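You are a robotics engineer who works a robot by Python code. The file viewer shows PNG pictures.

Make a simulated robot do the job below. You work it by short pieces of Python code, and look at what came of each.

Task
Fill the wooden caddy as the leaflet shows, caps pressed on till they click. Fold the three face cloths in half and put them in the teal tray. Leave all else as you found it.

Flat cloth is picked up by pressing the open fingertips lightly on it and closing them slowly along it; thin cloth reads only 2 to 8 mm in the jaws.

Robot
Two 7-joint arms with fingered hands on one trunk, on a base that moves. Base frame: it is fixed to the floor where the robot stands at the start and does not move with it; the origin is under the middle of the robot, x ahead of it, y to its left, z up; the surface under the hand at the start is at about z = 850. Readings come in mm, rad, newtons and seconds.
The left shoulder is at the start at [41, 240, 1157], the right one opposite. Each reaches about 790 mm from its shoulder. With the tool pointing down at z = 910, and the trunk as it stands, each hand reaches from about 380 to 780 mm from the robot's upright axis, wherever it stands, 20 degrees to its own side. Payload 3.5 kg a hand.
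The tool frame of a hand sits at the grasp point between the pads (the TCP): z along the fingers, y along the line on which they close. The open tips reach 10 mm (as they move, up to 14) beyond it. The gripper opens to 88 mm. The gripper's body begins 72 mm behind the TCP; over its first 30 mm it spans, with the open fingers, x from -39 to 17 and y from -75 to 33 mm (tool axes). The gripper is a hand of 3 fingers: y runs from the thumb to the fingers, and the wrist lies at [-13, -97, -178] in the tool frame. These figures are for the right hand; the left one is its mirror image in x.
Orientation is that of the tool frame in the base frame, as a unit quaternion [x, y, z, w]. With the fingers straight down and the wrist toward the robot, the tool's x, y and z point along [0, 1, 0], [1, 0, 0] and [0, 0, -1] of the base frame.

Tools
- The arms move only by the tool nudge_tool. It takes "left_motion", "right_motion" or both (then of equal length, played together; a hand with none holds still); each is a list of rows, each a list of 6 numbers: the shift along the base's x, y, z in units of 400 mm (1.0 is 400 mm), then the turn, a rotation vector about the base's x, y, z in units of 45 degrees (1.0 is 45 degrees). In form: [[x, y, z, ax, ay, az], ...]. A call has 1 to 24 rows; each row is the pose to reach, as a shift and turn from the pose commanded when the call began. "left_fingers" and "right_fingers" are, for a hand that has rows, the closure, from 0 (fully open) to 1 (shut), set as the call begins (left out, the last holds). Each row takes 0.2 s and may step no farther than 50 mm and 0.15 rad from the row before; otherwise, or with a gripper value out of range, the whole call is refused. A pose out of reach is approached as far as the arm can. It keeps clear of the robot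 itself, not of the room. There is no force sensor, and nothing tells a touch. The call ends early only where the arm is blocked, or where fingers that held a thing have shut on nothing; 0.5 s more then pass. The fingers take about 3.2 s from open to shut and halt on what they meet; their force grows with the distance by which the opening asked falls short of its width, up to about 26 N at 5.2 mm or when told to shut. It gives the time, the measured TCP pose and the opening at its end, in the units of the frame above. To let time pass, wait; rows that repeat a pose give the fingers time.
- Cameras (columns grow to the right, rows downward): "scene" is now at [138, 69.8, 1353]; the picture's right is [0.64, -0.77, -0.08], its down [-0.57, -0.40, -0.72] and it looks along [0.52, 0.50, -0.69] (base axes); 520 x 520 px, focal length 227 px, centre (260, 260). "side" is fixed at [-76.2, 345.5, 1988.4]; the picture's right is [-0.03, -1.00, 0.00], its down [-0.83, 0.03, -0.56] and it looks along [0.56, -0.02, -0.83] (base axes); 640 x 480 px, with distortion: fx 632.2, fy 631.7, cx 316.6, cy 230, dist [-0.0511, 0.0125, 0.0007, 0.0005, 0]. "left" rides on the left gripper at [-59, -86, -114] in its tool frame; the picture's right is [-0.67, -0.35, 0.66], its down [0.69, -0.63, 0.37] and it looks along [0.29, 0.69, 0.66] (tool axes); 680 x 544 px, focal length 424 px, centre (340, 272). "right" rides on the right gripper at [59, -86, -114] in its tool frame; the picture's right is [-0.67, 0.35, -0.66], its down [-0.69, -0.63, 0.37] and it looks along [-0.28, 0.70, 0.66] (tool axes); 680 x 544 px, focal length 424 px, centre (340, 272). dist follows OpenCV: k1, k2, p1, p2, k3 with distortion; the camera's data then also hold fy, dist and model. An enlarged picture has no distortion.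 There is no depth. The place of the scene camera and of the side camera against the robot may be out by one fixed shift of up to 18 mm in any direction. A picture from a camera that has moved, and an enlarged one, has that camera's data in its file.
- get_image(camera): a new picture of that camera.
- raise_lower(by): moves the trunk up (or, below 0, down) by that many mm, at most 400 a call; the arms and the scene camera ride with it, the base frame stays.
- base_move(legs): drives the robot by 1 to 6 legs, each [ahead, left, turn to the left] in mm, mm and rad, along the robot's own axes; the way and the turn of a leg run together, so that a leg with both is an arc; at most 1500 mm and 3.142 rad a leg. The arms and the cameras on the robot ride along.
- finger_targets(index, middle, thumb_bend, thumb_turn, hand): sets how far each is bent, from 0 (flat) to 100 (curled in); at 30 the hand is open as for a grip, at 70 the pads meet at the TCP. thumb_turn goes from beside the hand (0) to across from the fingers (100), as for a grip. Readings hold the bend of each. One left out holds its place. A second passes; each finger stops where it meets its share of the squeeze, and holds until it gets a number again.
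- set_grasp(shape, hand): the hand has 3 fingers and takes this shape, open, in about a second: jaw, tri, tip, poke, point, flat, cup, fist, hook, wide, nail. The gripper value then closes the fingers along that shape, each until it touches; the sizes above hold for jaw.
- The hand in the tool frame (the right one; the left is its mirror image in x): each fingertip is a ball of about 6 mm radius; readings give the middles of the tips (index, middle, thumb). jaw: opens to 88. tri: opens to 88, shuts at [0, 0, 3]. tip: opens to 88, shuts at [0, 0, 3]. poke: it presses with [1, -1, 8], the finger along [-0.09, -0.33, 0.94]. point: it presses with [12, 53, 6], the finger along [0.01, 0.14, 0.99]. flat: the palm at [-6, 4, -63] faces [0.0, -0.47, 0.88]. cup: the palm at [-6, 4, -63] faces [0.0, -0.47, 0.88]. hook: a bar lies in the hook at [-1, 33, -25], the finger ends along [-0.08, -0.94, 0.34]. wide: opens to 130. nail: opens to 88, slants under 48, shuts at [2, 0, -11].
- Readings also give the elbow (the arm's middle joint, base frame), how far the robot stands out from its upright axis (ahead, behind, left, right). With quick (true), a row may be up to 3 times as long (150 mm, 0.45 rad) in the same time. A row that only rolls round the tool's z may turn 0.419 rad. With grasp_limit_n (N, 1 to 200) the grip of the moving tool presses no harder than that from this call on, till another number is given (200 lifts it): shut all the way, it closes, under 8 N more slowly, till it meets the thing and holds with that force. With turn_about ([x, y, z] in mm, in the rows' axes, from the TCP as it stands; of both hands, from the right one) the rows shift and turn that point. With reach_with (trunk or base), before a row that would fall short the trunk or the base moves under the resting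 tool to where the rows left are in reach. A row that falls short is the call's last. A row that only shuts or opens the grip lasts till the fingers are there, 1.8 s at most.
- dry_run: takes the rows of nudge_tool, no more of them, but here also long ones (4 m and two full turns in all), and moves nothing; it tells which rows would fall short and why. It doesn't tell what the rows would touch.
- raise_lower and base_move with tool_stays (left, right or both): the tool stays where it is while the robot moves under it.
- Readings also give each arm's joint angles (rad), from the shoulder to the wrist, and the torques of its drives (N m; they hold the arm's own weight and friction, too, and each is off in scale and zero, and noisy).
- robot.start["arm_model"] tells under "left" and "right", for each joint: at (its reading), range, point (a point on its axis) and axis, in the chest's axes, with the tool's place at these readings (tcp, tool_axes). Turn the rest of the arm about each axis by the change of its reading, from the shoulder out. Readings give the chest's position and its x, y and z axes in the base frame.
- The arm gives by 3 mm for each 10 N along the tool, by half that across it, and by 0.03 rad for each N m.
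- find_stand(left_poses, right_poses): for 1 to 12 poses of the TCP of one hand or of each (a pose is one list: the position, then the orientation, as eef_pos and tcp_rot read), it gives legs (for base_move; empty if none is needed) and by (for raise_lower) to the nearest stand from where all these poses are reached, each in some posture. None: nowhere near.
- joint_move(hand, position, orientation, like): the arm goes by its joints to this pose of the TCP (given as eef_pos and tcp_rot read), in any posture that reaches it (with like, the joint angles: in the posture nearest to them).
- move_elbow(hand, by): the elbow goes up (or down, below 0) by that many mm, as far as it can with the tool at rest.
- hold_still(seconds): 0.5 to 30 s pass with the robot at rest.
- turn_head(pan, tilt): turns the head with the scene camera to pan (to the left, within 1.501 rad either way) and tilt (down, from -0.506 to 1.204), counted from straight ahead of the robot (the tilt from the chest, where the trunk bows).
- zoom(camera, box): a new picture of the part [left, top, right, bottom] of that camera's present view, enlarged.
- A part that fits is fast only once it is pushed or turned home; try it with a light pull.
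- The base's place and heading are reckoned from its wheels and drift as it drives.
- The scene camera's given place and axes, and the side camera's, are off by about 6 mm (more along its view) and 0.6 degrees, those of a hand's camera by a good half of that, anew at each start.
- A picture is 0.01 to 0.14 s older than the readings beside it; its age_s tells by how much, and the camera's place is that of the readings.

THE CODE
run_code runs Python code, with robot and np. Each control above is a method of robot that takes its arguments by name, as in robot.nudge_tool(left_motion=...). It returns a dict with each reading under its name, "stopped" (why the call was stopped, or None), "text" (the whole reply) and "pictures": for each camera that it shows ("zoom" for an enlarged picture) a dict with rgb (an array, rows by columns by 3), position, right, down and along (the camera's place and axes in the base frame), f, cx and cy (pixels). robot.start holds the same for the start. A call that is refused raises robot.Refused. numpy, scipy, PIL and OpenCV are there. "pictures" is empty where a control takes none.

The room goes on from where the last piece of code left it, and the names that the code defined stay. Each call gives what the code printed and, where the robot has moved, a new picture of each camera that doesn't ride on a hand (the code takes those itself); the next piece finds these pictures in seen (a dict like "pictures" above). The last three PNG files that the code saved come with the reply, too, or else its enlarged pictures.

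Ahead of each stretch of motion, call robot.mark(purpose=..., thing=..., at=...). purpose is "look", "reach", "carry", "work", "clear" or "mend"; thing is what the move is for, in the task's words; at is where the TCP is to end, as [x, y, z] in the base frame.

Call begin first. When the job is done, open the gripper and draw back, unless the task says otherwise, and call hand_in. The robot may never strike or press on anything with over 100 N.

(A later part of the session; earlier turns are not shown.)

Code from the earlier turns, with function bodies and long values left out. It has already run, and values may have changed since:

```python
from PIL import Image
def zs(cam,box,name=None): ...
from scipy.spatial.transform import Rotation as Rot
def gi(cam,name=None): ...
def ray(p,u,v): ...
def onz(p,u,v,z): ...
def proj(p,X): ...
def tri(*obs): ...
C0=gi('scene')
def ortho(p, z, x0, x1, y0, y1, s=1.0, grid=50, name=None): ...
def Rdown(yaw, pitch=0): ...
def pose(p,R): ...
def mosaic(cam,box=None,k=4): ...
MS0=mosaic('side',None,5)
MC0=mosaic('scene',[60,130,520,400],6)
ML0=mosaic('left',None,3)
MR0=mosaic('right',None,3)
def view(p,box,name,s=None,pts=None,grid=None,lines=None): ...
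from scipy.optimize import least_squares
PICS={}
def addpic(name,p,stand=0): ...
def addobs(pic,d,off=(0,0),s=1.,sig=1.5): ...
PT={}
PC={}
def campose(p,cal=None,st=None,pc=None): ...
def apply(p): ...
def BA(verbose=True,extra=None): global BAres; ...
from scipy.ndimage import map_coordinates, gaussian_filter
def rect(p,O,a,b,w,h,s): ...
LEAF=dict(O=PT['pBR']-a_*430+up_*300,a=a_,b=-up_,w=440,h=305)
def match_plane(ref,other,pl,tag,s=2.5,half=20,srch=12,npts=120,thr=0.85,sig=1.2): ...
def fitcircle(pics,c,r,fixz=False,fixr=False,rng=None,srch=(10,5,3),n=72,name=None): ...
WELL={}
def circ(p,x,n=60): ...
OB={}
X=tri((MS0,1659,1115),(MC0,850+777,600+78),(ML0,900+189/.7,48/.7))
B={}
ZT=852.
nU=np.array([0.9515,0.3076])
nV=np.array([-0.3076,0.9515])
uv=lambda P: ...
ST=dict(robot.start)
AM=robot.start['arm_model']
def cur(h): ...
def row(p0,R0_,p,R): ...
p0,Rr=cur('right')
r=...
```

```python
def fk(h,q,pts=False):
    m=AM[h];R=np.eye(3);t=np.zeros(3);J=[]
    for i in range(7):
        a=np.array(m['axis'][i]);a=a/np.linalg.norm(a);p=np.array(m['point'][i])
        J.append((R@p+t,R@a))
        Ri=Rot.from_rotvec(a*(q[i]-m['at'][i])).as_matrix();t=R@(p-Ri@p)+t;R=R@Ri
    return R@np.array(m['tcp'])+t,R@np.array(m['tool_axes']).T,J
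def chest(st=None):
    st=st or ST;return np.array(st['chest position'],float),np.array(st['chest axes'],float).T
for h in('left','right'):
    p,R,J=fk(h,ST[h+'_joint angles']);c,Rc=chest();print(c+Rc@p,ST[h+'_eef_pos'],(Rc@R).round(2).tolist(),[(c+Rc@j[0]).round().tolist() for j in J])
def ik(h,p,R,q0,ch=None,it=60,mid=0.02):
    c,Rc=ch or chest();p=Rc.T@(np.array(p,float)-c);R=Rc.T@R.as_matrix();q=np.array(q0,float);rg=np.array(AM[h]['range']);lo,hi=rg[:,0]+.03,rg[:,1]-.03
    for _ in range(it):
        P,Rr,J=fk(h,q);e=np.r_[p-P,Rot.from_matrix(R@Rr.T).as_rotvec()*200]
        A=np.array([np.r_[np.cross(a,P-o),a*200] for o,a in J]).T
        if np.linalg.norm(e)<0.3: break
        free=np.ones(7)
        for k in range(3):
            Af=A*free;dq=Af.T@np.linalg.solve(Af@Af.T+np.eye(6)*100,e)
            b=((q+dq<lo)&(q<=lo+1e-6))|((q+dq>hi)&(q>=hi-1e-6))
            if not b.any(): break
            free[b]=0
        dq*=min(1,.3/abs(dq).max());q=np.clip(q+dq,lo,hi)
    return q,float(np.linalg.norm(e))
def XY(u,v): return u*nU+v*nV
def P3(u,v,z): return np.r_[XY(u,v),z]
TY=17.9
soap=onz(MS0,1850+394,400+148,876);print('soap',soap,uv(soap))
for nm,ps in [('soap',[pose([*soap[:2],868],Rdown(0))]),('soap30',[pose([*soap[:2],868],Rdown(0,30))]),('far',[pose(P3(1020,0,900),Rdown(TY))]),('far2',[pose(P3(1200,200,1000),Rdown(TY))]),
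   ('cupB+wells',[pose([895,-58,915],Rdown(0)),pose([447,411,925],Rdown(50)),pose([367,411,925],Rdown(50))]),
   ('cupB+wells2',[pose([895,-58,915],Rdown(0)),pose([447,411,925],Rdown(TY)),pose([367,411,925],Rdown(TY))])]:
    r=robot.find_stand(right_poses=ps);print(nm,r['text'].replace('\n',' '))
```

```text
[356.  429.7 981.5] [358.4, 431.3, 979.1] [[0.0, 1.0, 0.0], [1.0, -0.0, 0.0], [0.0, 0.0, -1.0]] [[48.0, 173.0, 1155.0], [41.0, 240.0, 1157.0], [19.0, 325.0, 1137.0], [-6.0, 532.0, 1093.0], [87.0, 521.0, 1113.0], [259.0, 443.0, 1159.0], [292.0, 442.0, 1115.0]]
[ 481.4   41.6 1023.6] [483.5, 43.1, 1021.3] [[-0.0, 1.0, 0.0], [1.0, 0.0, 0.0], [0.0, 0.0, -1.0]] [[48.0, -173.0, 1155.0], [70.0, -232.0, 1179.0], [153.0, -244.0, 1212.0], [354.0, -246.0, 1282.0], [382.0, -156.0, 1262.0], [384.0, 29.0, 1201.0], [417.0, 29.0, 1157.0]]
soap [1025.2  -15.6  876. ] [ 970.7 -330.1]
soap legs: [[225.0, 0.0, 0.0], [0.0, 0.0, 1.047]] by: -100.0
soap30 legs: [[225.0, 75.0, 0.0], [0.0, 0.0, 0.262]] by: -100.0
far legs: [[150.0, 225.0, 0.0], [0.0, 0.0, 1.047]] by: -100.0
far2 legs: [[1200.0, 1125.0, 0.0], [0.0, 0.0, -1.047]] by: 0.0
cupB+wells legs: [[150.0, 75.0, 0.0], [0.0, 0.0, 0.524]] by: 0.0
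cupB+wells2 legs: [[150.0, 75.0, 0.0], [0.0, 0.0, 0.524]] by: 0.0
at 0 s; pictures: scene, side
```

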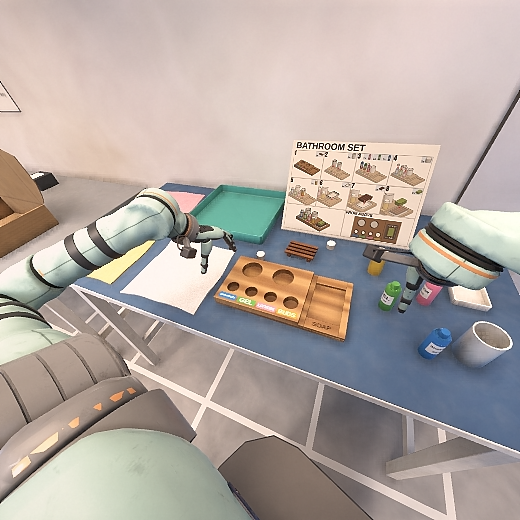

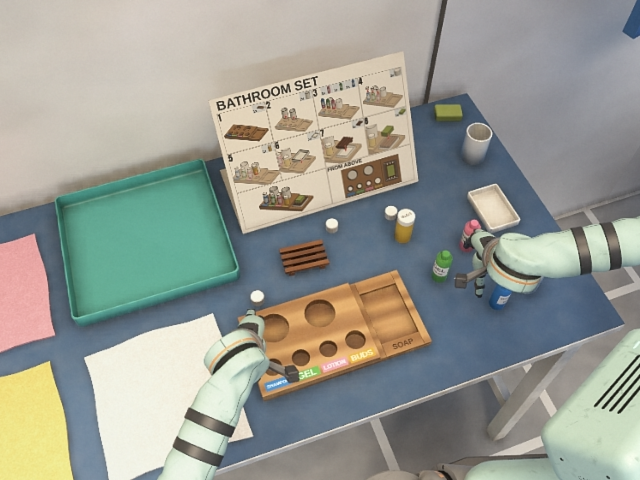

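```python
def emu(stand,h,seq):
    su,sv,sh=stand;c=np.r_[XY(su,sv),0];Rz=Rot.from_euler('z',-(TY+sh),degrees=True)
    p0,R0_=cur(h);rows=[]
    for s in seq:
        u,v,z,yaw=s[:4];pitch=s[4] if len(s)>4 else 0
        rows.append(row(p0,R0_,Rz.apply(P3(u,v,z)-c)+[-2.8,0.8,0],Rz*Rdown(TY+yaw,pitch)))
    try: t=robot.dry_run(**{h+'_motion':rows})['text'].split('\n')[0]
    except robot.Refused as e: t='REF '+str(e)
    return 'ok' if 'every row' in t else t[28:130]
def pp(a,ya,b,yb,za=915,zb=925,zh=1040): return [(*a,zh,ya),(*a,za,ya),(*a,zh,ya),(*b,zh,yb),(*b,zb,yb),(*b,zh,yb)]
SEQ={'cupA':pp((487,-270),10,(552,254),40),'cupB':pp((833,-330),0,(551,159),30),'blue':pp((464,-192),10,(475,279),35),'green':pp((561,-109),10,(475,224),35),'pink':pp((610,-198),10,(475,169),28),
 'cap3':pp((739,-76),75,(475,169),40,862,950),'cap2':pp((751,59),30,(475,224),40,862,950),'buds':pp((679,-78),20,(475,114),30),'dish':pp((677,-294),97,(505,5),90,868,880,980),'rack':pp((697,142),-5,(505,5),90,866,880,1000)}
for stand in [(100,-20,10),(120,-20,12),(100,0,20),(140,-20,20)]:
    print(stand)
    for k,s in SEQ.items(): print('   ',k,emu(stand,'right',s))
    print('    cap1 left',emu(stand,'left',pp((635,262),-80,(475,279),-40,862,950,1000)))
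```

```text
(100, -20, 10)
    cupA  row 1, 2, 3, 4 (row 1: joint 4 at its end (1 is at the shoulder); short by 152.0 mm and 0.0 rad; anot
    cupB ok
    blue  row 1, 2, 3, 4 (row 1: joint 4 at its end (1 is at the shoulder); short by 119.0 mm and 0.0 rad; anot
    green ok
    pink ok
    cap3  row 1, 2, 3, 4 (row 1: joint 7 at its end (1 is at the shoulder); short by 90.0 mm and 0.401 rad; ano
    cap2 ok
    buds ok
    dish  row 1, 2, 3, 4, 5 (row 1: joint 7 at its end (1 is at the shoulder); short by 197.0 mm and 0.75 rad; 
    rack  row 4, 5 (row 4: joint 7 at its end (1 is at the shoulder); short by 32.0 mm and 0.227 rad; another p
    cap1 left ok
(120, -20, 12)
    cupA  row 1, 2, 3, 4 (row 1: joint 4 at its end (1 is at the shoulder); short by 187.0 mm and 0.017 rad; an
    cupB ok
    blue  row 1, 2, 3, 4 (row 1: joint 4 at its end (1 is at the shoulder); short by 142.0 mm and 0.017 rad; an
    green ok
    pink ok
    cap3  row 1, 2, 3, 4 (row 1: joint 7 at its end (1 is at the shoulder); short by 83.0 mm and 0.367 rad; ano
    cap2 ok
    buds ok
    dish  row 1, 2, 3, 4 (row 1: joint 7 at its end (1 is at the shoulder); short by 202.0 mm and 0.698 rad; an
    rack ok
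    cap1 left ok
(100, 0, 20)
    cupA  row 1, 2, 3, 4 (row 1: joint 3, 4 at its end (1 is at the shoulder); short by 253.0 mm and 0.105 rad;
    cupB ok
    blue  row 1, 2, 3, 4 (row 1: joint 4 at its end (1 is at the shoulder); short by 207.0 mm and 0.087 rad; an
    green  row 2, 3 (row 2: joint 4, 5 at its end (1 is at the shoulder); short by 94.0 mm and 0.0 rad; another 
    pink ok
    cap3  row 1, 2, 3, 4 (row 1: joint 7 at its end (1 is at the shoulder); short by 115.0 mm and 0.332 rad; an
    cap2 ok
    buds ok
    dish  row 1, 2, 3, 4, 6 (row 1: joint 7 at its end (1 is at the shoulder); short by 246.0 mm and 0.646 rad;
    rack  row 4, 5, 6 (row 4: joint 7 at its end (1 is at the shoulder); short by 25.0 mm and 0.175 rad; anothe
    cap1 left ok
(140, -20, 20)
    cupA  row 1, 2, 3, 4 (row 1: joint 4 at its end (1 is at the shoulder); short by 265.0 mm and 0.105 rad; an
    cupB ok
    blue  row 1, 2, 3, 4, 5 (row 1: joint 4 at its end (1 is at the shoulder); short by 209.0 mm and 0.087 rad;
    green  row 1, 2, 3, 4 (row 1: joint 4 at its end (1 is at the shoulder); short by 73.0 mm and 0.052 rad; ano
    pink  row 4 (row 4: joint 4 at its end (1 is at the shoulder); short by 355.0 mm and 0.297 rad; another pos
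    cap3  row 1, 2, 3, 4 (row 1: joint 7 at its end (1 is at the shoulder); short by 87.0 mm and 0.279 rad; ano
    cap2 ok
    buds ok
    dish  row 1, 2, 3, 4 (row 1: joint 7 at its end (1 is at the shoulder); short by 219.0 mm and 0.611 rad; an
    rack ok
    cap1 left ok
at 0 s; pictures: scene, side
```

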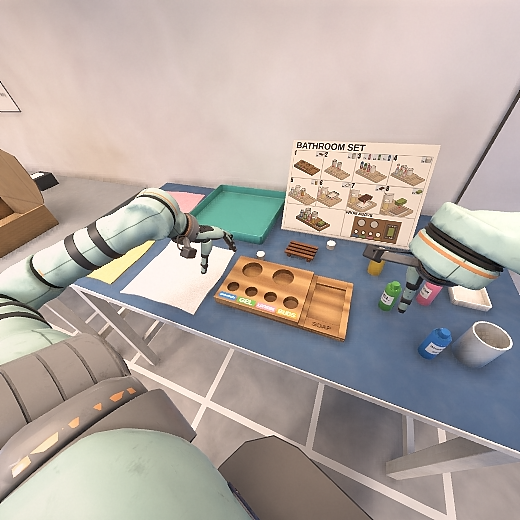

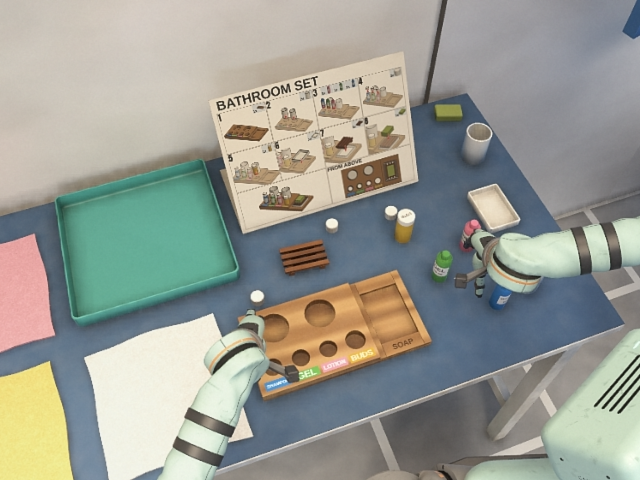

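```python
def chest_at(stand,dz=0):
    su,sv,sh=stand;Rz=Rot.from_euler('z',TY+sh,degrees=True).as_matrix();c,Rc=chest(robot.start)
    return np.r_[XY(su,sv),dz]+Rz@(c-[-2.8,.8,0]),Rz@Rc
def yawrange(h,stand,u,v,z,dz=0,pitch=0):
    ch=chest_at(stand,dz);out=[]
    q0=np.array(robot.start[h+'_joint angles']);
    if h=='right': q0=np.array([1.0,0.7,-0.8,1.8,-1.7,1.3,-1.0])
    else: q0=np.array([1.0,0.7,0.8,1.8,1.7,-1.3,1.0])
    s=1 if h=='right' else -1
    qm,e=ik(h,P3(u,v,z),Rdown(TY+s*30,pitch),q0,ch,it=100)
    ok={}
    for d in(1,-1):
        q=qm.copy()
        for y in range(s*30,s*30+d*130,d*10):
            q2,e=ik(h,P3(u,v,z),Rdown(TY+y,pitch),q,ch,it=40)
            if e<1: ok[y]=q2;q=q2
    return ok
locs={'cupA':(487,-270,915),'cupAup':(487,-270,980),'cupB':(833,-330,915),'blue':(464,-192,925),'blueup':(464,-192,990),'pink':(610,-198,925),'c1':(552,254,990),'sh':(475,279,990),'lo':(475,169,990),'cap3':(739,-76,862),'cap2':(751,59,862),'dish':(677,-294,868),'soapw':(505,5,880),'rack':(697,142,866)}
for stand in [(0,0,-18),(60,0,0),(100,-20,0),(130,-20,-10)]:
    print(stand)
    for k,l in locs.items():
        ok=yawrange('right',stand,*l);print('  ',k,(min(ok),max(ok),len(ok)) if ok else None,end='')
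    print()
```

```text
(0, 0, -18)
   cupA (-90, 150, 23)   cupAup (-90, 150, 22)   cupB None   blue (-90, 150, 23)   blueup (-90, 150, 22)   pink (-70, 20, 10)   c1 None   sh None   lo (-10, 50, 7)   cap3 None   cap2 None   dish None   soapw (-60, 110, 15)   rack None
(60, 0, 0)
   cupA (-90, 40, 14)   cupAup (-90, 30, 13)   cupB None   blue (-90, 60, 15)   blueup (-90, 50, 13)   pink (-90, 150, 24)   c1 (0, 50, 6)   sh (0, 60, 7)   lo (-70, 150, 19)   cap3 (-40, 20, 7)   cap2 None   dish (-90, 90, 17)   soapw (-90, 150, 24)   rack None
(100, -20, 0)
   cupA (-90, 50, 11)   cupAup (-90, 40, 8)   cupB (-40, -10, 4)   blue (-90, 60, 8)   blueup (-90, 60, 6)   pink (-90, 150, 23)   c1 (0, 60, 7)   sh (0, 70, 8)   lo (-70, 150, 19)   cap3 (-60, 80, 11)   cap2 (-10, 30, 5)   dish (-90, 120, 20)   soapw (-90, 150, 25)   rack (0, 40, 5)
(130, -20, -10)
   cupA (-90, 50, 13)   cupAup (-90, 40, 10)   cupB (-30, -10, 3)   blue (-90, 150, 19)   blueup (-90, 150, 13)   pink (-90, 150, 23)   c1 (20, 50, 4)   sh (30, 70, 5)   lo (-40, 150, 15)   cap3 (-50, 30, 9)   cap2 (20, 20, 1)   dish (-90, 110, 19)   soapw (-90, 150, 25)   rack (30, 30, 1)
at 0 s; pictures: none, as the robot has not moved
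```

```python
np.set_printoptions(precision=2,suppress=True)
rng=np.random.default_rng(0)
def sols(h,p,R,ch,n=40):
    rg=np.array(AM[h]['range']);out=[]
    for i in range(n):
        q,e=ik(h,p,R,rng.uniform(rg[:,0],rg[:,1]),ch,it=50)
        if e<1:
            el=ch[0]+ch[1]@fk(h,q)[2][3][0];out.append((q,el))
    return sorted(out,key=lambda s:(np.sign(s[0][5]),s[1][2]))
stand=(100,-20,6);ch=chest_at(stand)
for nm,l,y in [('dish',locs['dish'],97),('soapw',locs['soapw'],90),('cap3',locs['cap3'],55),('blue',locs['blue'],-50),('sh',(475,279,925),35),('cupB',locs['cupB'],0)]:
    S=sols('right',P3(*l),Rdown(TY+y),ch);print(nm,len(S))
    for q,el in S[::max(1,len(S)//7)]: print('    ',q,uv(el).round(),round(el[2]))
```

```text
code14:24: RuntimeWarning: divide by zero encountered in scalar divide
  dq*=min(1,.3/abs(dq).max());q=np.clip(q+dq,lo,hi)
dish 22
     [ 0.91  0.39  0.49  1.03  1.94 -2.83 -0.42] [ 430. -315.] 985
     [ 0.84  0.66 -0.    1.02  2.08 -2.29 -0.68] [ 417. -379.] 1004
     [ 1.76  0.34  2.54  1.03 -1.01 -1.92 -1.94] [ 500. -231.] 1177
     [ 1.73  0.99 -2.42  1.03 -2.69 -1.27 -1.73] [ 465. -382.] 1210
     [ 0.84  0.63  0.05  1.02 -2.81  2.33  0.76] [ 418. -373.] 1000
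     [ 1.36  0.11  1.58  1.04  1.2   2.82 -0.47] [ 477. -210.] 1060
     [ 1.02  1.02 -0.84  1.04 -1.68  1.68  1.11] [ 420. -435.] 1084
     [ 1.68  1.02 -2.3   1.03 -0.37  1.27  0.77] [ 461. -391.] 1203
soapw 27
     [ 0.52 -0.12 -0.15  1.93  1.59 -2.53  0.19] [ 306. -184.] 887
     [ 0.75  0.48 -0.63  1.95  1.61 -1.72  0.16] [ 394. -327.] 948
     [ 2.05  0.68 -2.27  1.96 -2.83 -0.04 -1.71] [ 479. -266.] 1284
     [ 2.05  0.68 -2.27  1.96 -2.8  -0.04 -1.74] [ 479. -266.] 1284
     [ 2.15  0.58 -2.4   1.95 -1.69 -0.18 -2.7 ] [ 472. -235.] 1303
     [ 0.53 -0.06 -0.19  1.93  2.83  2.45  1.43] [ 313. -199.] 887
     [ 0.5  -0.37  0.02  1.93  2.18  2.83  0.8 ] [ 280. -122.] 900
     [ 1.02  0.75 -1.    1.96 -2.21  1.24  2.6 ] [ 442. -368.] 1035
     [ 2.05  0.68 -2.27  1.96  0.23  0.04  1.48] [ 479. -266.] 1283
cap3 23
     [ 0.94  0.04  0.24  1.16  0.95 -1.77 -0.21] [ 419. -204.] 965
     [ 1.05 -0.19  0.68  1.17  0.62 -1.85 -0.43] [ 413. -142.] 983
     [ 1.18  0.69 -0.98  1.17  1.66 -1.04  0.01] [ 467. -338.] 1066
     [ 1.86 -0.21  2.39  1.17 -0.67 -1.32 -1.36] [447. -75.] 1159
     [ 0.97 -0.05  0.4   1.16  2.83  1.82  1.72] [ 416. -179.] 969
     [ 1.12 -0.25  0.84  1.17  2.47  1.85  1.45] [ 413. -124.] 995
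     [ 1.91 -0.15  2.54  1.16  1.66  1.23  1.03] [453. -84.] 1176
     [ 1.88  0.58 -2.45  1.17  0.23  0.37  1.75] [ 495. -256.] 1226
blue 11
     [ 0.23 -0.34 -0.26  2.45  0.12 -2.79  1.71] [ 215. -139.] 877
     [ 0.23 -0.34 -0.26  2.45  0.11 -2.78  1.7 ] [ 215. -139.] 877
     [ 0.23 -0.34 -0.26  2.45  0.11 -2.78  1.7 ] [ 215. -138.] 877
     [ 0.23 -0.34 -0.26  2.45  0.1  -2.77  1.69] [ 214. -138.] 877
     [ 0.23 -0.36 -0.26  2.45  0.06 -2.73  1.65] [ 213. -135.] 878
     [ 0.23 -0.33 -0.27  2.45  0.78  2.82  2.37] [ 217. -142.] 876
     [ 0.22 -0.37 -0.26  2.45  0.87  2.7   2.46] [ 211. -131.] 880
     [ 2.32  0.69 -2.4   2.48 -2.25  1.37 -0.45] [ 443. -254.] 1355
     [ 2.34  0.66 -2.42  2.48 -2.23  1.33 -0.43] [ 441. -247.] 1359
     [ 2.34  0.66 -2.42  2.48 -2.23  1.33 -0.43] [ 441. -247.] 1359
     [ 2.46  0.51 -2.54  2.48 -2.14  1.1  -0.28] [ 421. -199.] 1379
sh 11
     [ 1.15 -0.37 -0.81  1.25  0.74 -1.88  1.4 ] [369. -56.] 1009
     [ 1.15 -0.37 -0.81  1.25  0.74 -1.88  1.4 ] [370. -56.] 1009
     [ 1.15 -0.37 -0.81  1.25  0.74 -1.88  1.4 ] [370. -56.] 1009
     [ 1.7  -0.1  -1.37  1.27  1.29 -1.5   1.76] [441. -70.] 1136
     [ 1.98 -0.09 -1.65  1.27  1.47 -1.2   1.83] [431. -55.] 1204
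     [ 2.16 -0.12 -1.83  1.27  1.6  -0.98  1.84] [409. -38.] 1243
     [ 1.15 -0.37 -0.81  1.25  2.68  1.88 -2.95] [369. -56.] 1009
     [ 1.63 -0.12 -1.3   1.27 -2.83  1.57 -2.33] [439. -72.] 1117
     [ 1.65 -0.11 -1.32  1.27 -2.8   1.55 -2.3 ] [440. -71.] 1123
     [ 1.77 -0.09 -1.45  1.27 -2.62  1.42 -2.17] [441. -67.] 1155
     [ 2.64 -0.37 -2.33  1.25 -1.01  0.36 -1.86] [300.  21.] 1290
cupB 25
     [ 1.04  0.62 -0.07  0.9   0.92 -1.41  0.48] [ 453. -348.] 1041
     [ 1.16  0.89 -0.76  0.9   1.34 -1.15  0.63] [ 453. -392.] 1095
     [ 1.69  0.18  2.1   0.91 -0.92 -1.02 -0.6 ] [ 495. -197.] 1152
     [ 1.06  0.72 -0.3   0.89 -2.82  1.34  2.94] [ 452. -367.] 1056
     [ 1.06  0.74 -0.36  0.9  -2.77  1.31  2.97] [ 452. -371.] 1060
     [ 1.07  0.75 -0.37  0.9  -2.76  1.31  2.97] [ 452. -372.] 1061
     [1.67 0.17 2.06 0.91 1.71 1.04 2.  ] [ 495. -196.] 1147
     [1.83 0.31 2.53 0.9  1.38 0.78 2.01] [ 498. -218.] 1194
     [ 1.74  0.92 -2.25  0.91 -1.09  0.5  -2.97] [ 475. -359.] 1212
at 0 s; pictures: none, as the robot has not moved
```

```python
import warnings;warnings.filterwarnings('ignore')
from scipy.spatial.transform import Slerp
CMD={h:cur(h) for h in('left','right')}
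def upd(r,reset=()):
    for k,v in r.items():
        if k not in('pictures',): ST[k]=v
    for h in reset: CMD[h]=cur(h)
    if r.get('stopped'): print('STOPPED:',r['stopped'])
    return r
def dense(start,wps,rad):
    P=[np.array(start[0],float)]+[np.array(w[0],float) for w in wps];R=[start[1]]+[w[1] for w in wps]
    n=len(P)-1;sl=Slerp(np.arange(n+1),Rot.concatenate(R));L=[np.linalg.norm(P[i+1]-P[i]) for i in range(n)]
    lin=lambda t:(lambda i:P[i]+(P[i+1]-P[i])*(t-i))(min(int(t),n-1))
    T=np.linspace(0,n,200*n+1);X=np.array([lin(t) for t in T])
    for i in range(1,n):
        r=rad[i-1] if hasattr(rad,'__len__') else rad
        if r<=0 or L[i-1]<1e-6 or L[i]<1e-6: continue
        a=min(r/L[i-1],.5 if i>1 else .8);b=min(r/L[i],.5 if i<n-1 else .8);A,Bq=lin(i-a),lin(i+b)
        m=(T>i-a)&(T<i+b);s=np.where(T[m]<i,.5*(T[m]-i+a)/a,.5+.5*(T[m]-i)/b)[:,None]
        X[m]=(1-s)**2*A+2*s*(1-s)*P[i]+s**2*Bq
    return X,sl(T)
def cost(X,R,v,w): return np.r_[0,np.cumsum(np.maximum(np.linalg.norm(np.diff(X,axis=0),axis=1)/v,(R[1:]*R[:-1].inv()).magnitude()/w)+1e-9)]
def timing(C,e0,e1):
    # ease in and out: speeds as share of the full one
    if C<1e-3: return np.array([1.])
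    for n in range(1,200):
        i=np.arange(n);s=np.minimum(1,np.minimum(e0+.35*i,e1+.25*(n-1-i)))
        if s.sum()>=C: return np.cumsum(s)/s.sum()
def plan(h,wps,rad=40,v=46,w=.135,e0=.4,e1=.2,start=None):
    X,R=dense(start or CMD[h],wps,rad);C=cost(X,R,v,w);s=timing(C[-1],e0,e1)*C[-1]
    k=np.interp(s,C,np.arange(len(C)));sl=Slerp(np.arange(len(C)),R)
    return [(np.array([np.interp(a,np.arange(len(C)),X[:,j]) for j in range(3)]),sl(min(a,len(C)-1))) for a in k]
def play(left=None,right=None,lf=None,rf=None,dry=False,**kw):
    seqs={h:s for h,s in(('left',left),('right',right)) if s};n=max(len(s) for s in seqs.values())
    seqs={h:s+[s[-1]]*(n-len(s)) for h,s in seqs.items()}
    if dry:
        ix=np.unique(np.linspace(0,n-1,min(n,24)).round().astype(int))
        return robot.dry_run(**{h+'_motion':[row(*CMD[h],*s[i]) for i in ix] for h,s in seqs.items()})['text']
    for ch_ in np.array_split(np.arange(n),-(-n//24)):
        a={h+'_motion':[row(*CMD[h],*s[i]) for i in ch_] for h,s in seqs.items()}
        if lf is not None: a['left_fingers']=float(lf)
        if rf is not None: a['right_fingers']=float(rf)
        r=upd(robot.nudge_tool(**a,**kw));global LAST;LAST=r
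        for h,s in seqs.items(): CMD[h]=s[ch_[-1]]
        if r['stopped'] or 'short' in r['text']:
            print(r['text']);
            for h in seqs: CMD[h]=cur(h)
            return False
    return True
def show(h):
    p,R=cur(h);print(h,'t',ST['time_s'],'pos',p,'err',p-CMD[h][0],'rot err',np.degrees((R*CMD[h][1].inv()).as_rotvec()),'w',ST[h+'_gripper_width'],'q',ST[h+'_joint angles'],'elbow',ST[h+'_elbow'],'tips',ST[h+'_fingertips'])
def go(h,wps,f=None,rad=40,v=46,e0=.4,e1=.2,dry=False,w=.135,**kw):
    r=play(**{h:plan(h,wps,rad,v,w,e0,e1),h[0]+'f':f},dry=dry,**kw)
    if not dry: show(h)
    return r
def grip(h,f,n=1,**kw):
    r=play(**{h:[CMD[h]]*n,h[0]+'f':f},**kw);show(h);return r
def mark(purpose,thing,at): robot.mark(purpose=purpose,thing=thing,at=[float(a) for a in at])
# outer rim of the cups
def fitcyl(pics,x,z0,z1,r):
    pass
cA=fitcircle([MC0,MR0],[547,-107.5,937],29,fixr=True,rng=[(-100,100),(-100,-20)],name='A rim',srch=(3,2))
cAb=fitcircle([MC0],[547,-107.5,853.7],28.7,fixz=True,rng=[(-80,80)],name='A base',srch=(6,3))
ch=chest();qs=np.array(ST['right_joint angles'])
for yaw in (20,40):
  for q0 in ([1.2,.8,-1.1,1.9,1.7,-1.3,.8],):
    q,e=ik('right',[547,-107,1030],Rdown(yaw),q0);print(yaw,q,e,ch[0]+ch[1]@fk('right',q)[2][3][0])
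    for s in np.linspace(0,1,9):
        p,R,J=fk('right',qs+(q-qs)*s);print('   ',(ch[0]+ch[1]@p).round(),(ch[1]@R)[:,2])
```

```text
A rim [ 545.7 -105.8  939.1   29. ] med res 0.25 [72, 10]
A base [ 548.3 -107.2  853.7   29. ] med res 0.10 [72]
20 [ 1.46  0.98 -1.06  1.84  1.56 -1.49  1.3 ] 0.26796325057139875 [ 322.45 -401.97 1173.12]
    [ 481.   42. 1024.] [ 0.  0. -1.]
    [ 420.   97. 1022.] [-0.36  0.48 -0.8 ]
    [ 389.  148. 1078.] [-0.41  0.87 -0.28]
    [ 414.  169. 1156.] [-0.05  0.97  0.23]
    [ 486.  146. 1209.] [0.52 0.77 0.38]
    [ 564.   87. 1208.] [0.91 0.4  0.08]
    [ 608.   13. 1157.] [ 0.89  0.1  -0.44]
    [ 600.  -54. 1086.] [ 0.51 -0.03 -0.86]
    [ 547. -107. 1030.] [ 0. -0. -1.]
40 [ 1.38  0.98 -0.96  1.77  1.7  -1.36  0.77] 0.023291893112947007 [ 317.05 -409.4  1156.25]
    [ 481.   42. 1024.] [ 0.  0. -1.]
    [ 418.   96. 1023.] [-0.39  0.46 -0.8 ]
    [ 387.  147. 1081.] [-0.47  0.84 -0.28]
    [ 416.  166. 1165.] [-0.13  0.96  0.26]
    [ 494.  140. 1222.] [0.45 0.77 0.45]
    [ 579.   76. 1218.] [0.89 0.41 0.19]
    [ 625.    0. 1161.] [ 0.93  0.1  -0.35]
    [ 610.  -63. 1084.] [ 0.56 -0.03 -0.83]
    [ 547. -107. 1030.] [ 0.  0. -1.]
at 0 s; pictures: none, as the robot has not moved
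```

```python
q,e=ik('right',[547,-106.5,1010],Rdown(35),[1.4,.98,-1.0,1.8,1.65,-1.4,.9])
mark('reach','near cup',[547,-106.5,920])
r=upd(robot.joint_move(hand='right',position=[547,-106.5,1010],orientation=[float(a) for a in Rdown(35).as_quat()],like=[float(a) for a in q]))
print(r['text']);CMD['right']=(np.array([547,-106.5,1010.]),Rdown(35));show('right')
R1=mosaic('right',None,2);Image.fromarray(R1['rgb']).save('a.png')
```

```text
time_s: 4.6
left_eef_pos: [358.5, 431.3, 979.4]
left_tcp_rot: [0.708, 0.706, -0.001, 0.0]
left_gripper_width: 87.7
left_shape: jaw
left_bend: [30.0, 30.0, 30.0, 97.0]
left_fingertips: [[-4.6, 49.1, 2.1], [9.2, 50.4, 3.3], [0.1, -50.1, 1.2]]
left_joint angles: [-0.4, 1.276, 0.651, 2.278, 1.634, -1.445, 0.855]
left_joint torques: [1.12, 7.16, 5.35, 0.7, -0.25, 0.37, -0.03]
left_elbow: [-6.0, 532.0, 1094.0]
right_eef_pos: [547.2, -106.6, 1009.9]
right_tcp_rot: [0.463, 0.886, -0.002, 0.0]
right_gripper_width: 87.8
right_shape: jaw
right_bend: [30.0, 30.0, 30.0, 97.0]
right_fingertips: [[5.3, 48.7, 1.4], [-9.2, 49.9, 3.2], [-0.4, -50.6, 1.1]]
right_joint angles: [1.365, 0.986, -0.997, 1.81, 1.607, -1.349, 0.911]
right_joint torques: [14.6, 5.0, 5.1, -0.4, 0.02, 0.35, -0.08]
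right_elbow: [316.0, -411.0, 1151.0]
trunk travel left (down, up): [-235.0, 219.0]
robot x, y, heading: [-2.8, 0.8, -0.004]
stands out: [610.0, 230.0, 600.0, 480.0]
chest position: [11.6, 1.0, 1157.7]
chest axes: [[0.9914, -0.0001, -0.1312], [0.0, 1.0, -0.0009], [0.1312, 0.0009, 0.9914]]
head pan, tilt: [0.698, 0.667]
right t 4.6 pos [ 547.2 -106.6 1009.9] err [ 0.2 -0.1 -0.1] rot err [-0.2   0.11 -0.18] w 87.8 q [1.365, 0.986, -0.997, 1.81, 1.607, -1.349, 0.911] elbow [316.0, -411.0, 1151.0] tips [[5.3, 48.7, 1.4], [-9.2, 49.9, 3.2], [-0.4, -50.6, 1.1]]
at 5 s; pictures: scene, side, a.png
```

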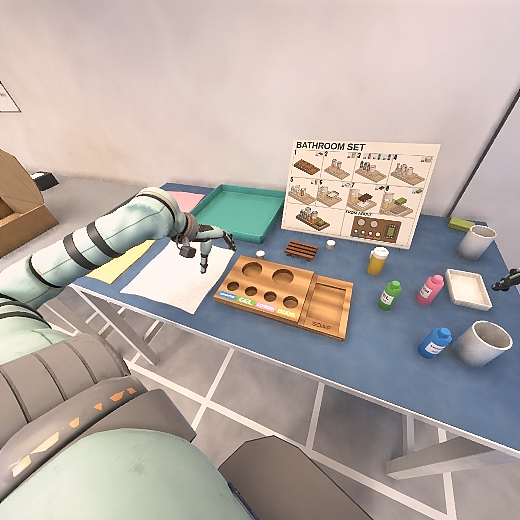

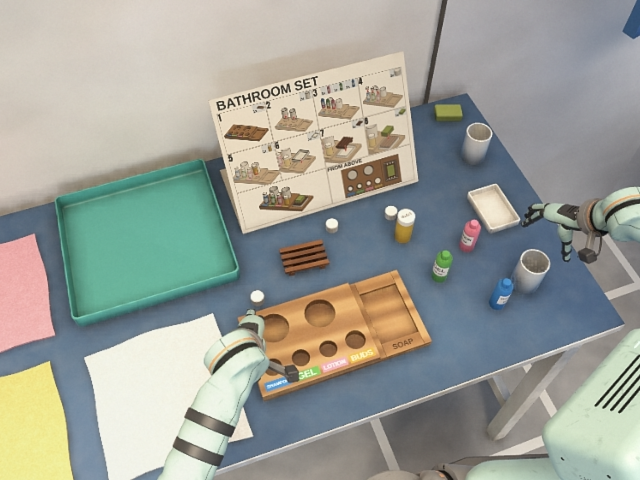

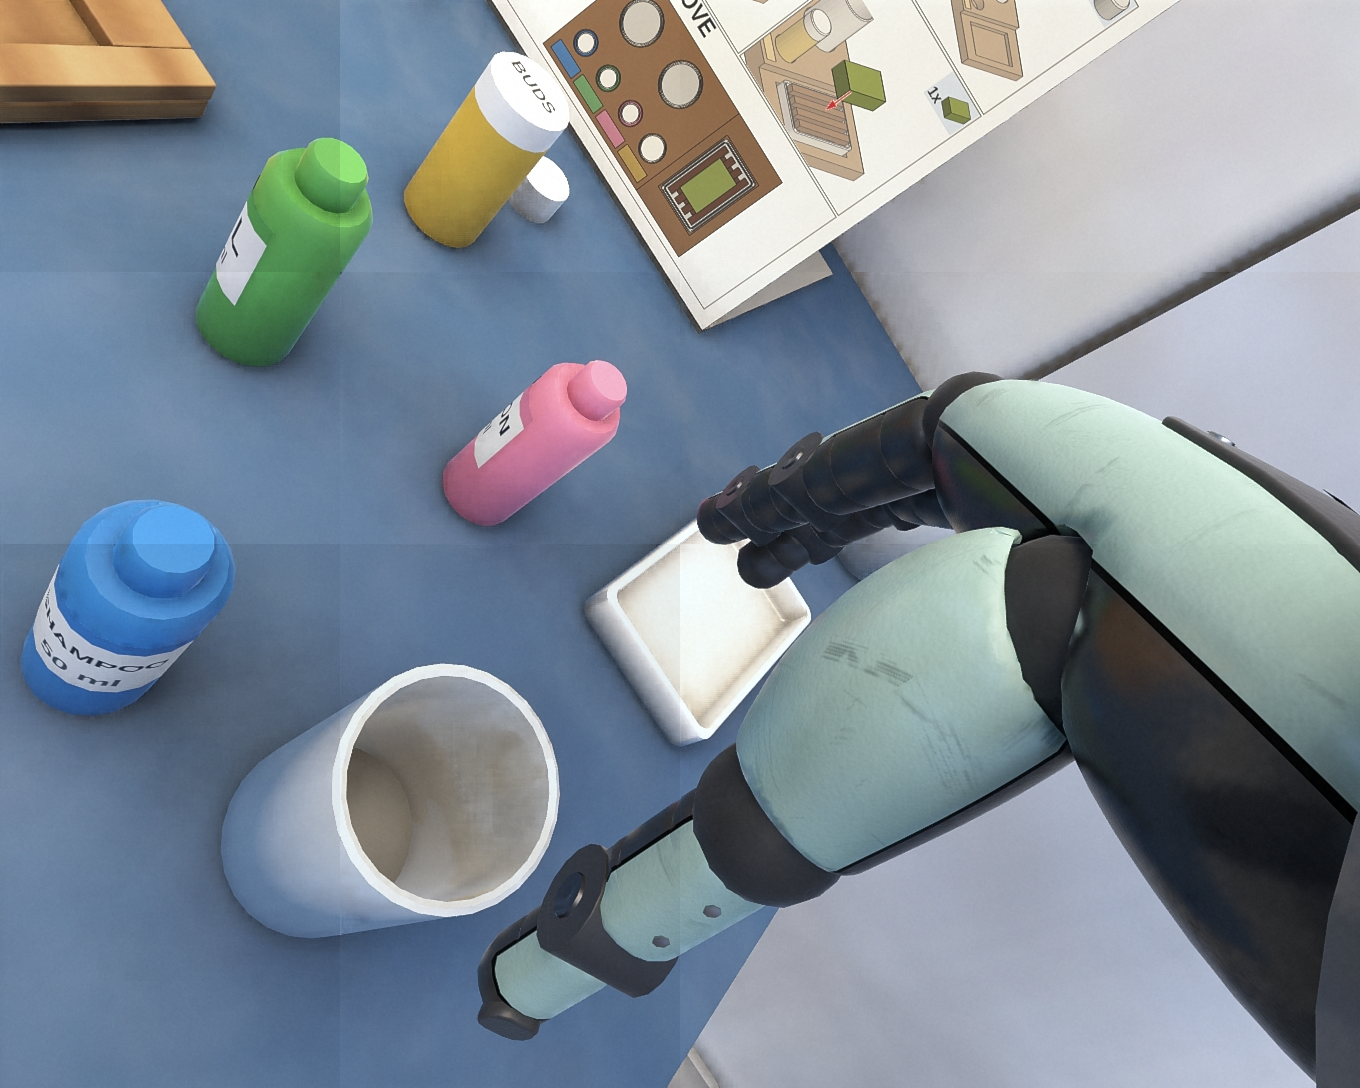

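```python
np.set_printoptions(precision=1,suppress=True)
def reg(name,p,stand,h=None):
    addpic(name,p,stand);apply(p)
    if p['cam'] in('left','right'): p['tool']=cur(p['cam']);p['tips']=np.array(ST[p['cam']+'_fingertips'])
    return p
reg('R1',R1,0)
R0=MR0;MR0['tool']=(np.array(robot.start['right_eef_pos']),Rot.from_quat(robot.start['right_tcp_rot']));MR0['tips']=np.array(robot.start['right_fingertips'])
ML0['tool']=(np.array(robot.start['left_eef_pos']),Rot.from_quat(robot.start['left_tcp_rot']));ML0['tips']=np.array(robot.start['left_fingertips'])
MS1=reg('S1',mosaic('side',[400,80,640,330],6),0);MC1=reg('C1',mosaic('scene',[270,135,520,385],6),0)
print(match_plane('S0','R1',LEAF,'lf',thr=.8),match_plane('S0','C1',LEAF,'lf'))
addobs('R1',dict(lBR=(214,86),rBR=(110,45),pBR=(704,329),aBL=(544,39),aBR=(681,256),aTR=(782,182)),sig=1.5)
BA()
def sph(p,c,r):
    o=p['position'];d=c-o;d/=np.linalg.norm(d);a=np.cross(d,[0,0,1.]);a/=np.linalg.norm(a);b=np.cross(d,a);t=np.linspace(0,6.3,30)[:,None]
    return proj(p,c+r*(a*np.cos(t)+b*np.sin(t)))
view(R1,[400,400,900,1088],'a.png',s=1.5,lines=[sph(R1,R1['tool'][0]+R1['tool'][1].apply(t),6) for t in R1['tips']])
view(MS1,[0,0,1440,1500],'b.png',s=0.8);view(MC1,[500,400,1500,1450],'c.png',s=1)
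```

```text
25 180
side [  2.6   2.4 -13.3   1.3  -1.3  -0.7]
scene [ -2.6  -2.5 -14.2   0.7   0.1  -4.8]
left [ 2.6 -1.2  0.3  0.7  3.2  7.6]
right [ 0.1 -1.  -0.5  2.2 -5.7  2.7]
S0 210 med 0.05  []
C0 184 med 0.06 [-0.2 -0.3 -0.8  0.1 -0.  -0.3] []
L0 15 med 0.34 [ 0.1 -0.1  0.   0.1  0.5  1.1] []
R0 18 med 0.14 [-0.1 -0.  -0.2  1.  -0.4 -0.3] []
R1 31 med 0.11 [ 0.1 -0.   0.2 -0.7 -0.4  0.6] []
C1 180 med 0.04 [-0.2 -0.1 -0.8  0.   0.  -0.4] []
at 5 s; pictures: a.png, b.png, c.png
```

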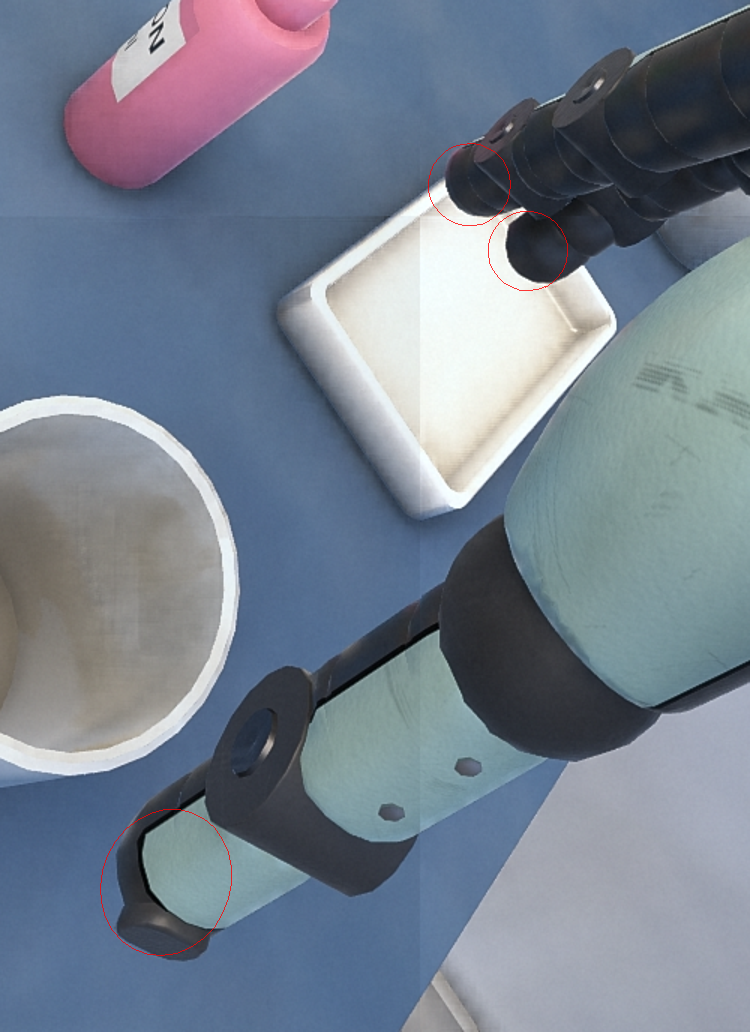

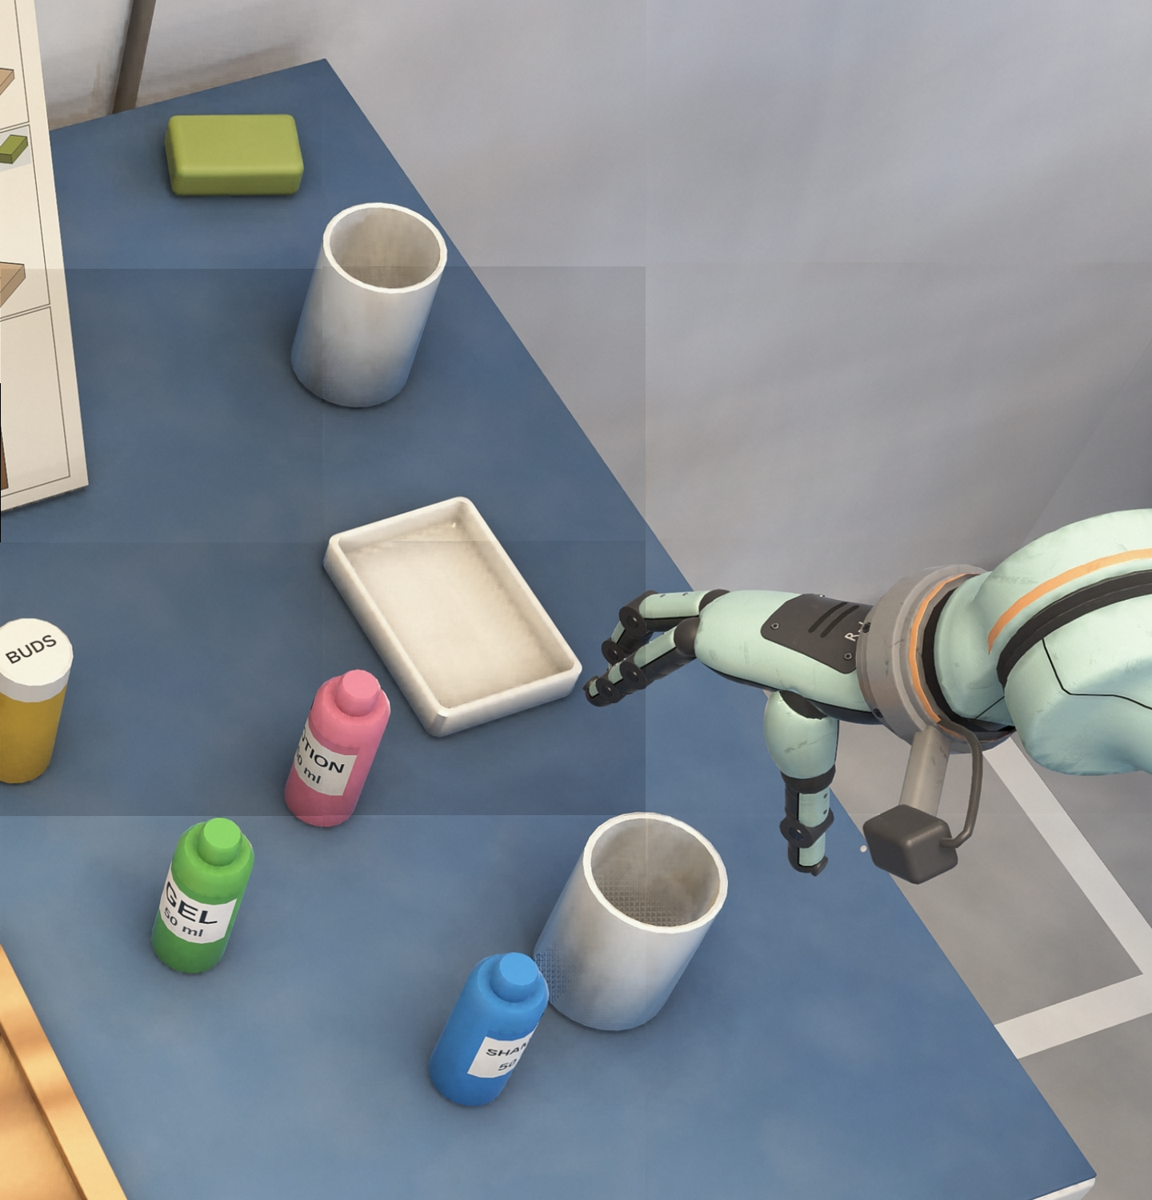

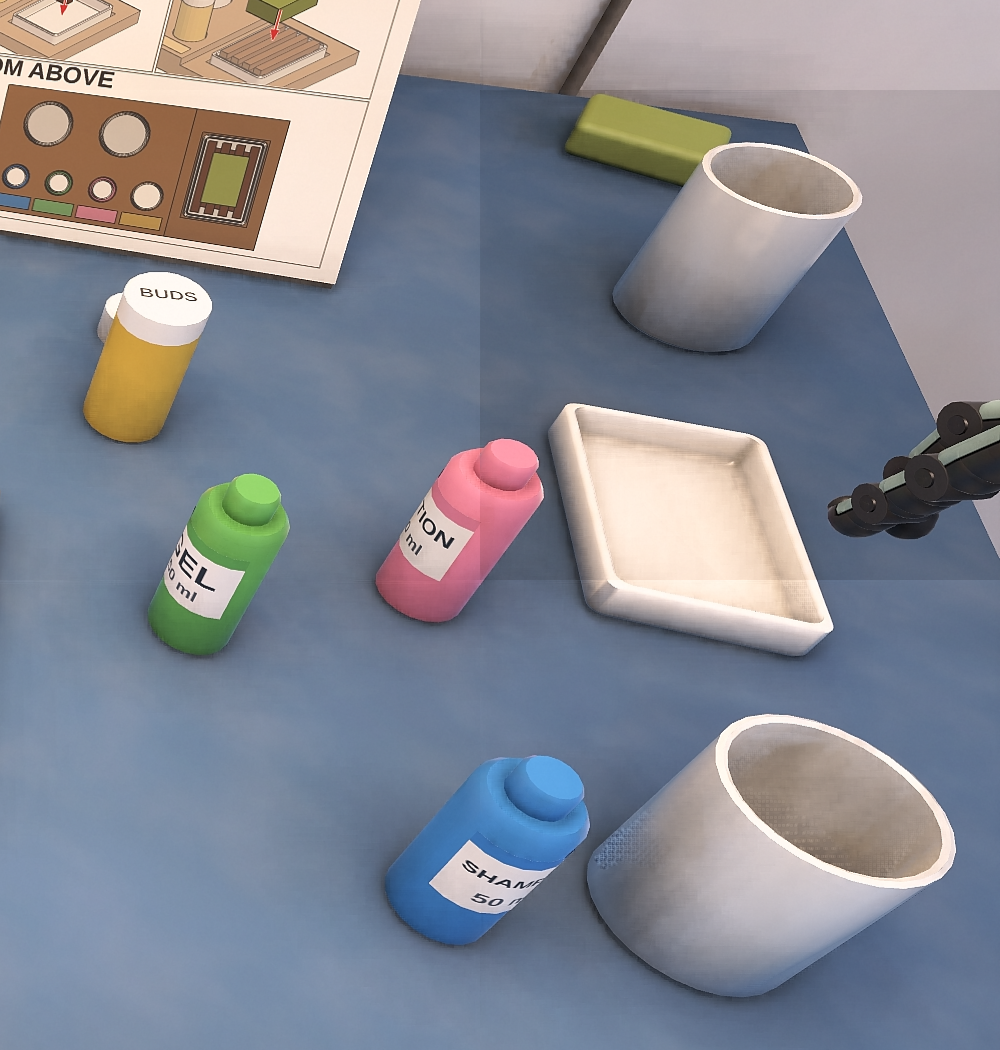

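```python
def fitmodel(pics,fn,x0,sig,srch=(3,1.5,0.8),name=None,thr=0.5):
    # fn(x,p)-> list of 3D polylines; search range in mm; sig: prior sigma per parameter
    x=np.array(x0,float);x0=x.copy();sig=np.array(sig,float)
    for smm in srch:
        E=[]
        for p in pics:
            cs=fn(x,p)
            if not cs: continue
            allP=np.concatenate(cs);dist=np.linalg.norm(allP.mean(0)-p['position']);mmpp=dist/p['f'];sr=max(2.5,smm/mmpp)
            us=[proj(p,c) for c in cs];u=np.concatenate(us);tg=np.concatenate([np.gradient(a,axis=0) for a in us])
            nr=np.stack([tg[:,1],-tg[:,0]],1);nr/=np.linalg.norm(nr,axis=1)[:,None]+1e-12;tg=np.stack([-nr[:,1],nr[:,0]],1)
            t=np.arange(-sr-3,sr+3.01,.25);I=0
            for off in(-1.5,0,1.5):
                Q=(u+off*tg)[:,None]+t[None,:,None]*nr[:,None]-.5
                I=I+np.stack([map_coordinates(p['rgb'][...,ch],[Q[...,1],Q[...,0]],order=1,output=float,mode='nearest') for ch in range(3)],-1)/3
            g=np.linalg.norm(gaussian_filter(I,(0,3.5,0),order=(0,1,0)),axis=2)[:,12:-12];tt=t[12:-12];k=(g*np.exp(-.5*(tt/sr/1.2)**2)).argmax(1)
            H,W=p['rgb'].shape[:2]
            ok=(g[np.arange(len(k)),k]>thr)&(k>0)&(k<g.shape[1]-1)&(u[:,0]>5)&(u[:,1]>5)&(u[:,0]<W-5)&(u[:,1]<H-5)
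            E.append((p,u+tt[k][:,None]*nr,nr,ok,mmpp))
        def f(y,sep=False):
            rr=[(((proj(p,np.concatenate(fn(y,p)))-e)*nr).sum(1)*m/0.15)[ok] for p,e,nr,ok,m in E]
            if sep: return rr
            return np.concatenate([np.sign(r)*np.sqrt(2*np.log1p(r*r/2)) for r in rr]+[(y-x0)/sig])
        x=least_squares(f,x,x_scale=np.minimum(sig,1),diff_step=None,max_nfev=40).x
    if name: print(name,x,[(p.get('name'),len(r),round(float(np.median(abs(r))*.15),2),round(float(np.median(r)*.15),2)) for (p,*_),r in zip(E,f(x,True)) if len(r)])
    return x
def cylcurves(c,ax,p,parts):
    # c: bottom centre, ax: axis; parts: ('arc',h,r,a0,a1) angles from the side facing the camera, ('side',h0,h1,r)
    v=p['position']-c;v=v-ax*(v@ax);D=np.linalg.norm(v);e1=v/D;e2=np.cross(ax,e1);out=[]
    for q in parts:
        if q[0]=='arc':
            t=np.radians(np.linspace(q[3],q[4],max(6,int(abs(q[4]-q[3])/6))))[:,None];out.append(c+ax*q[1]+q[2]*(e1*np.cos(t)+e2*np.sin(t)))
        else:
            t=np.arccos(min(1,q[3]/D));hs=np.linspace(q[1],q[2],18)[:,None]
            for s in(1,-1): out.append(c+ax*hs+q[3]*(e1*np.cos(t)+s*e2*np.sin(t)))
    return out
def axis(x): a=np.array([np.tan(np.radians(x[3])),np.tan(np.radians(x[4])),1]);return a/np.linalg.norm(a)
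def cupfn(x,p): return cylcurves(x[:3],axis(x),p,[('arc',x[6],x[5],90,270),('arc',x[6],x[5]-3,-80,80),('side',4,x[6]-3,x[5]),('arc',1,x[5]-.3,-70,70)])
def botfn(x,p): return cylcurves(x[:3],axis(x),p,[('side',4,70,x[5]),('arc',1.7,x[5]-.1,-70,70),('arc',x[6]-.7,9,135,225)])
def draw(p,fn,x): return [proj(p,c) for c in fn(x,p)]
M={}
M['cupA']=fitmodel([MS1,MC1,R1],cupfn,[547,-106.5,852,0,0,29,87],[5,5,3,.01,.01,1,3],name='cupA')
M['cupB']=fitmodel([MS1,MC1,MR0],cupfn,[895,-57.5,852,0,0,29,87],[5,5,3,.01,.01,1,3],name='cupB')
for k,ps in(('blue',[MS1,MC1,R1]),('green',[MS1,MC1,R1,MR0]),('pink',[MS1,MC1,R1,MR0])):
    M[k]=fitmodel(ps,botfn,[*B[k][:2],852,0,0,16,89],[5,5,3,.01,.01,1,3],name=k)
view(R1,[0,100,900,1000],'a.png',s=1.1,lines=draw(R1,cupfn,M['cupA'])+sum([draw(R1,botfn,M[k]) for k in('blue','green','pink')],[]))
for k in WELL: WELL[k]=fitcircle([MC0,ML0] if k in('c1','sh') else [MC0,MS0] if k=='bu' else [MC0,ML0,MS0],WELL[k][:3],WELL[k][3],srch=(5,3),name=k)
```

```text
cupA [ 546.  -107.5  854.8    0.     0.    28.8   83.4] [('S1', 112, 0.17, -0.01), ('C1', 114, 0.23, 0.18), ('R1', 115, 0.17, -0.11)]
cupB [894.3 -58.8 853.2  -0.    0.   28.9  83.8] [('S1', 115, 0.09, -0.02), ('C1', 115, 0.13, 0.01), ('R0', 104, 0.24, 0.01)]
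blue [500.4 -41.  852.9  -0.    0.   16.   88.3] [('S1', 74, 0.09, -0.07), ('C1', 73, 0.14, 0.1), ('R1', 73, 0.19, -0.06)]
green [568.1  67.4 852.1  -0.    0.   16.   88.9] [('S1', 74, 0.16, -0.09), ('C1', 74, 0.14, 0.03), ('R1', 74, 0.2, 0.09), ('R0', 74, 0.1, 0.02)]
pink [640.2  -2.1 852.5  -0.    0.   16.   88.9] [('S1', 74, 0.18, -0.18), ('C1', 74, 0.12, 0.12), ('R1', 74, 0.08, -0.01), ('R0', 62, 0.08, 0.02)]
c1 [447.5 410.6 880.9  30.5] med res 0.26 [71, 72]
c2 [476.4 319.9 881.3  30.5] med res 0.26 [72, 72, 72]
sh [367.1 411.  881.2  17.2] med res 0.25 [72, 72]
ge [384.1 358.7 881.1  17.2] med res 0.24 [72, 72, 72]
lo [400.9 306.2 881.2  17.2] med res 0.24 [72, 72, 72]
bu [417.8 253.8 881.1  19.5] med res 0.20 [72, 72]
at 5 s; pictures: a.png
```

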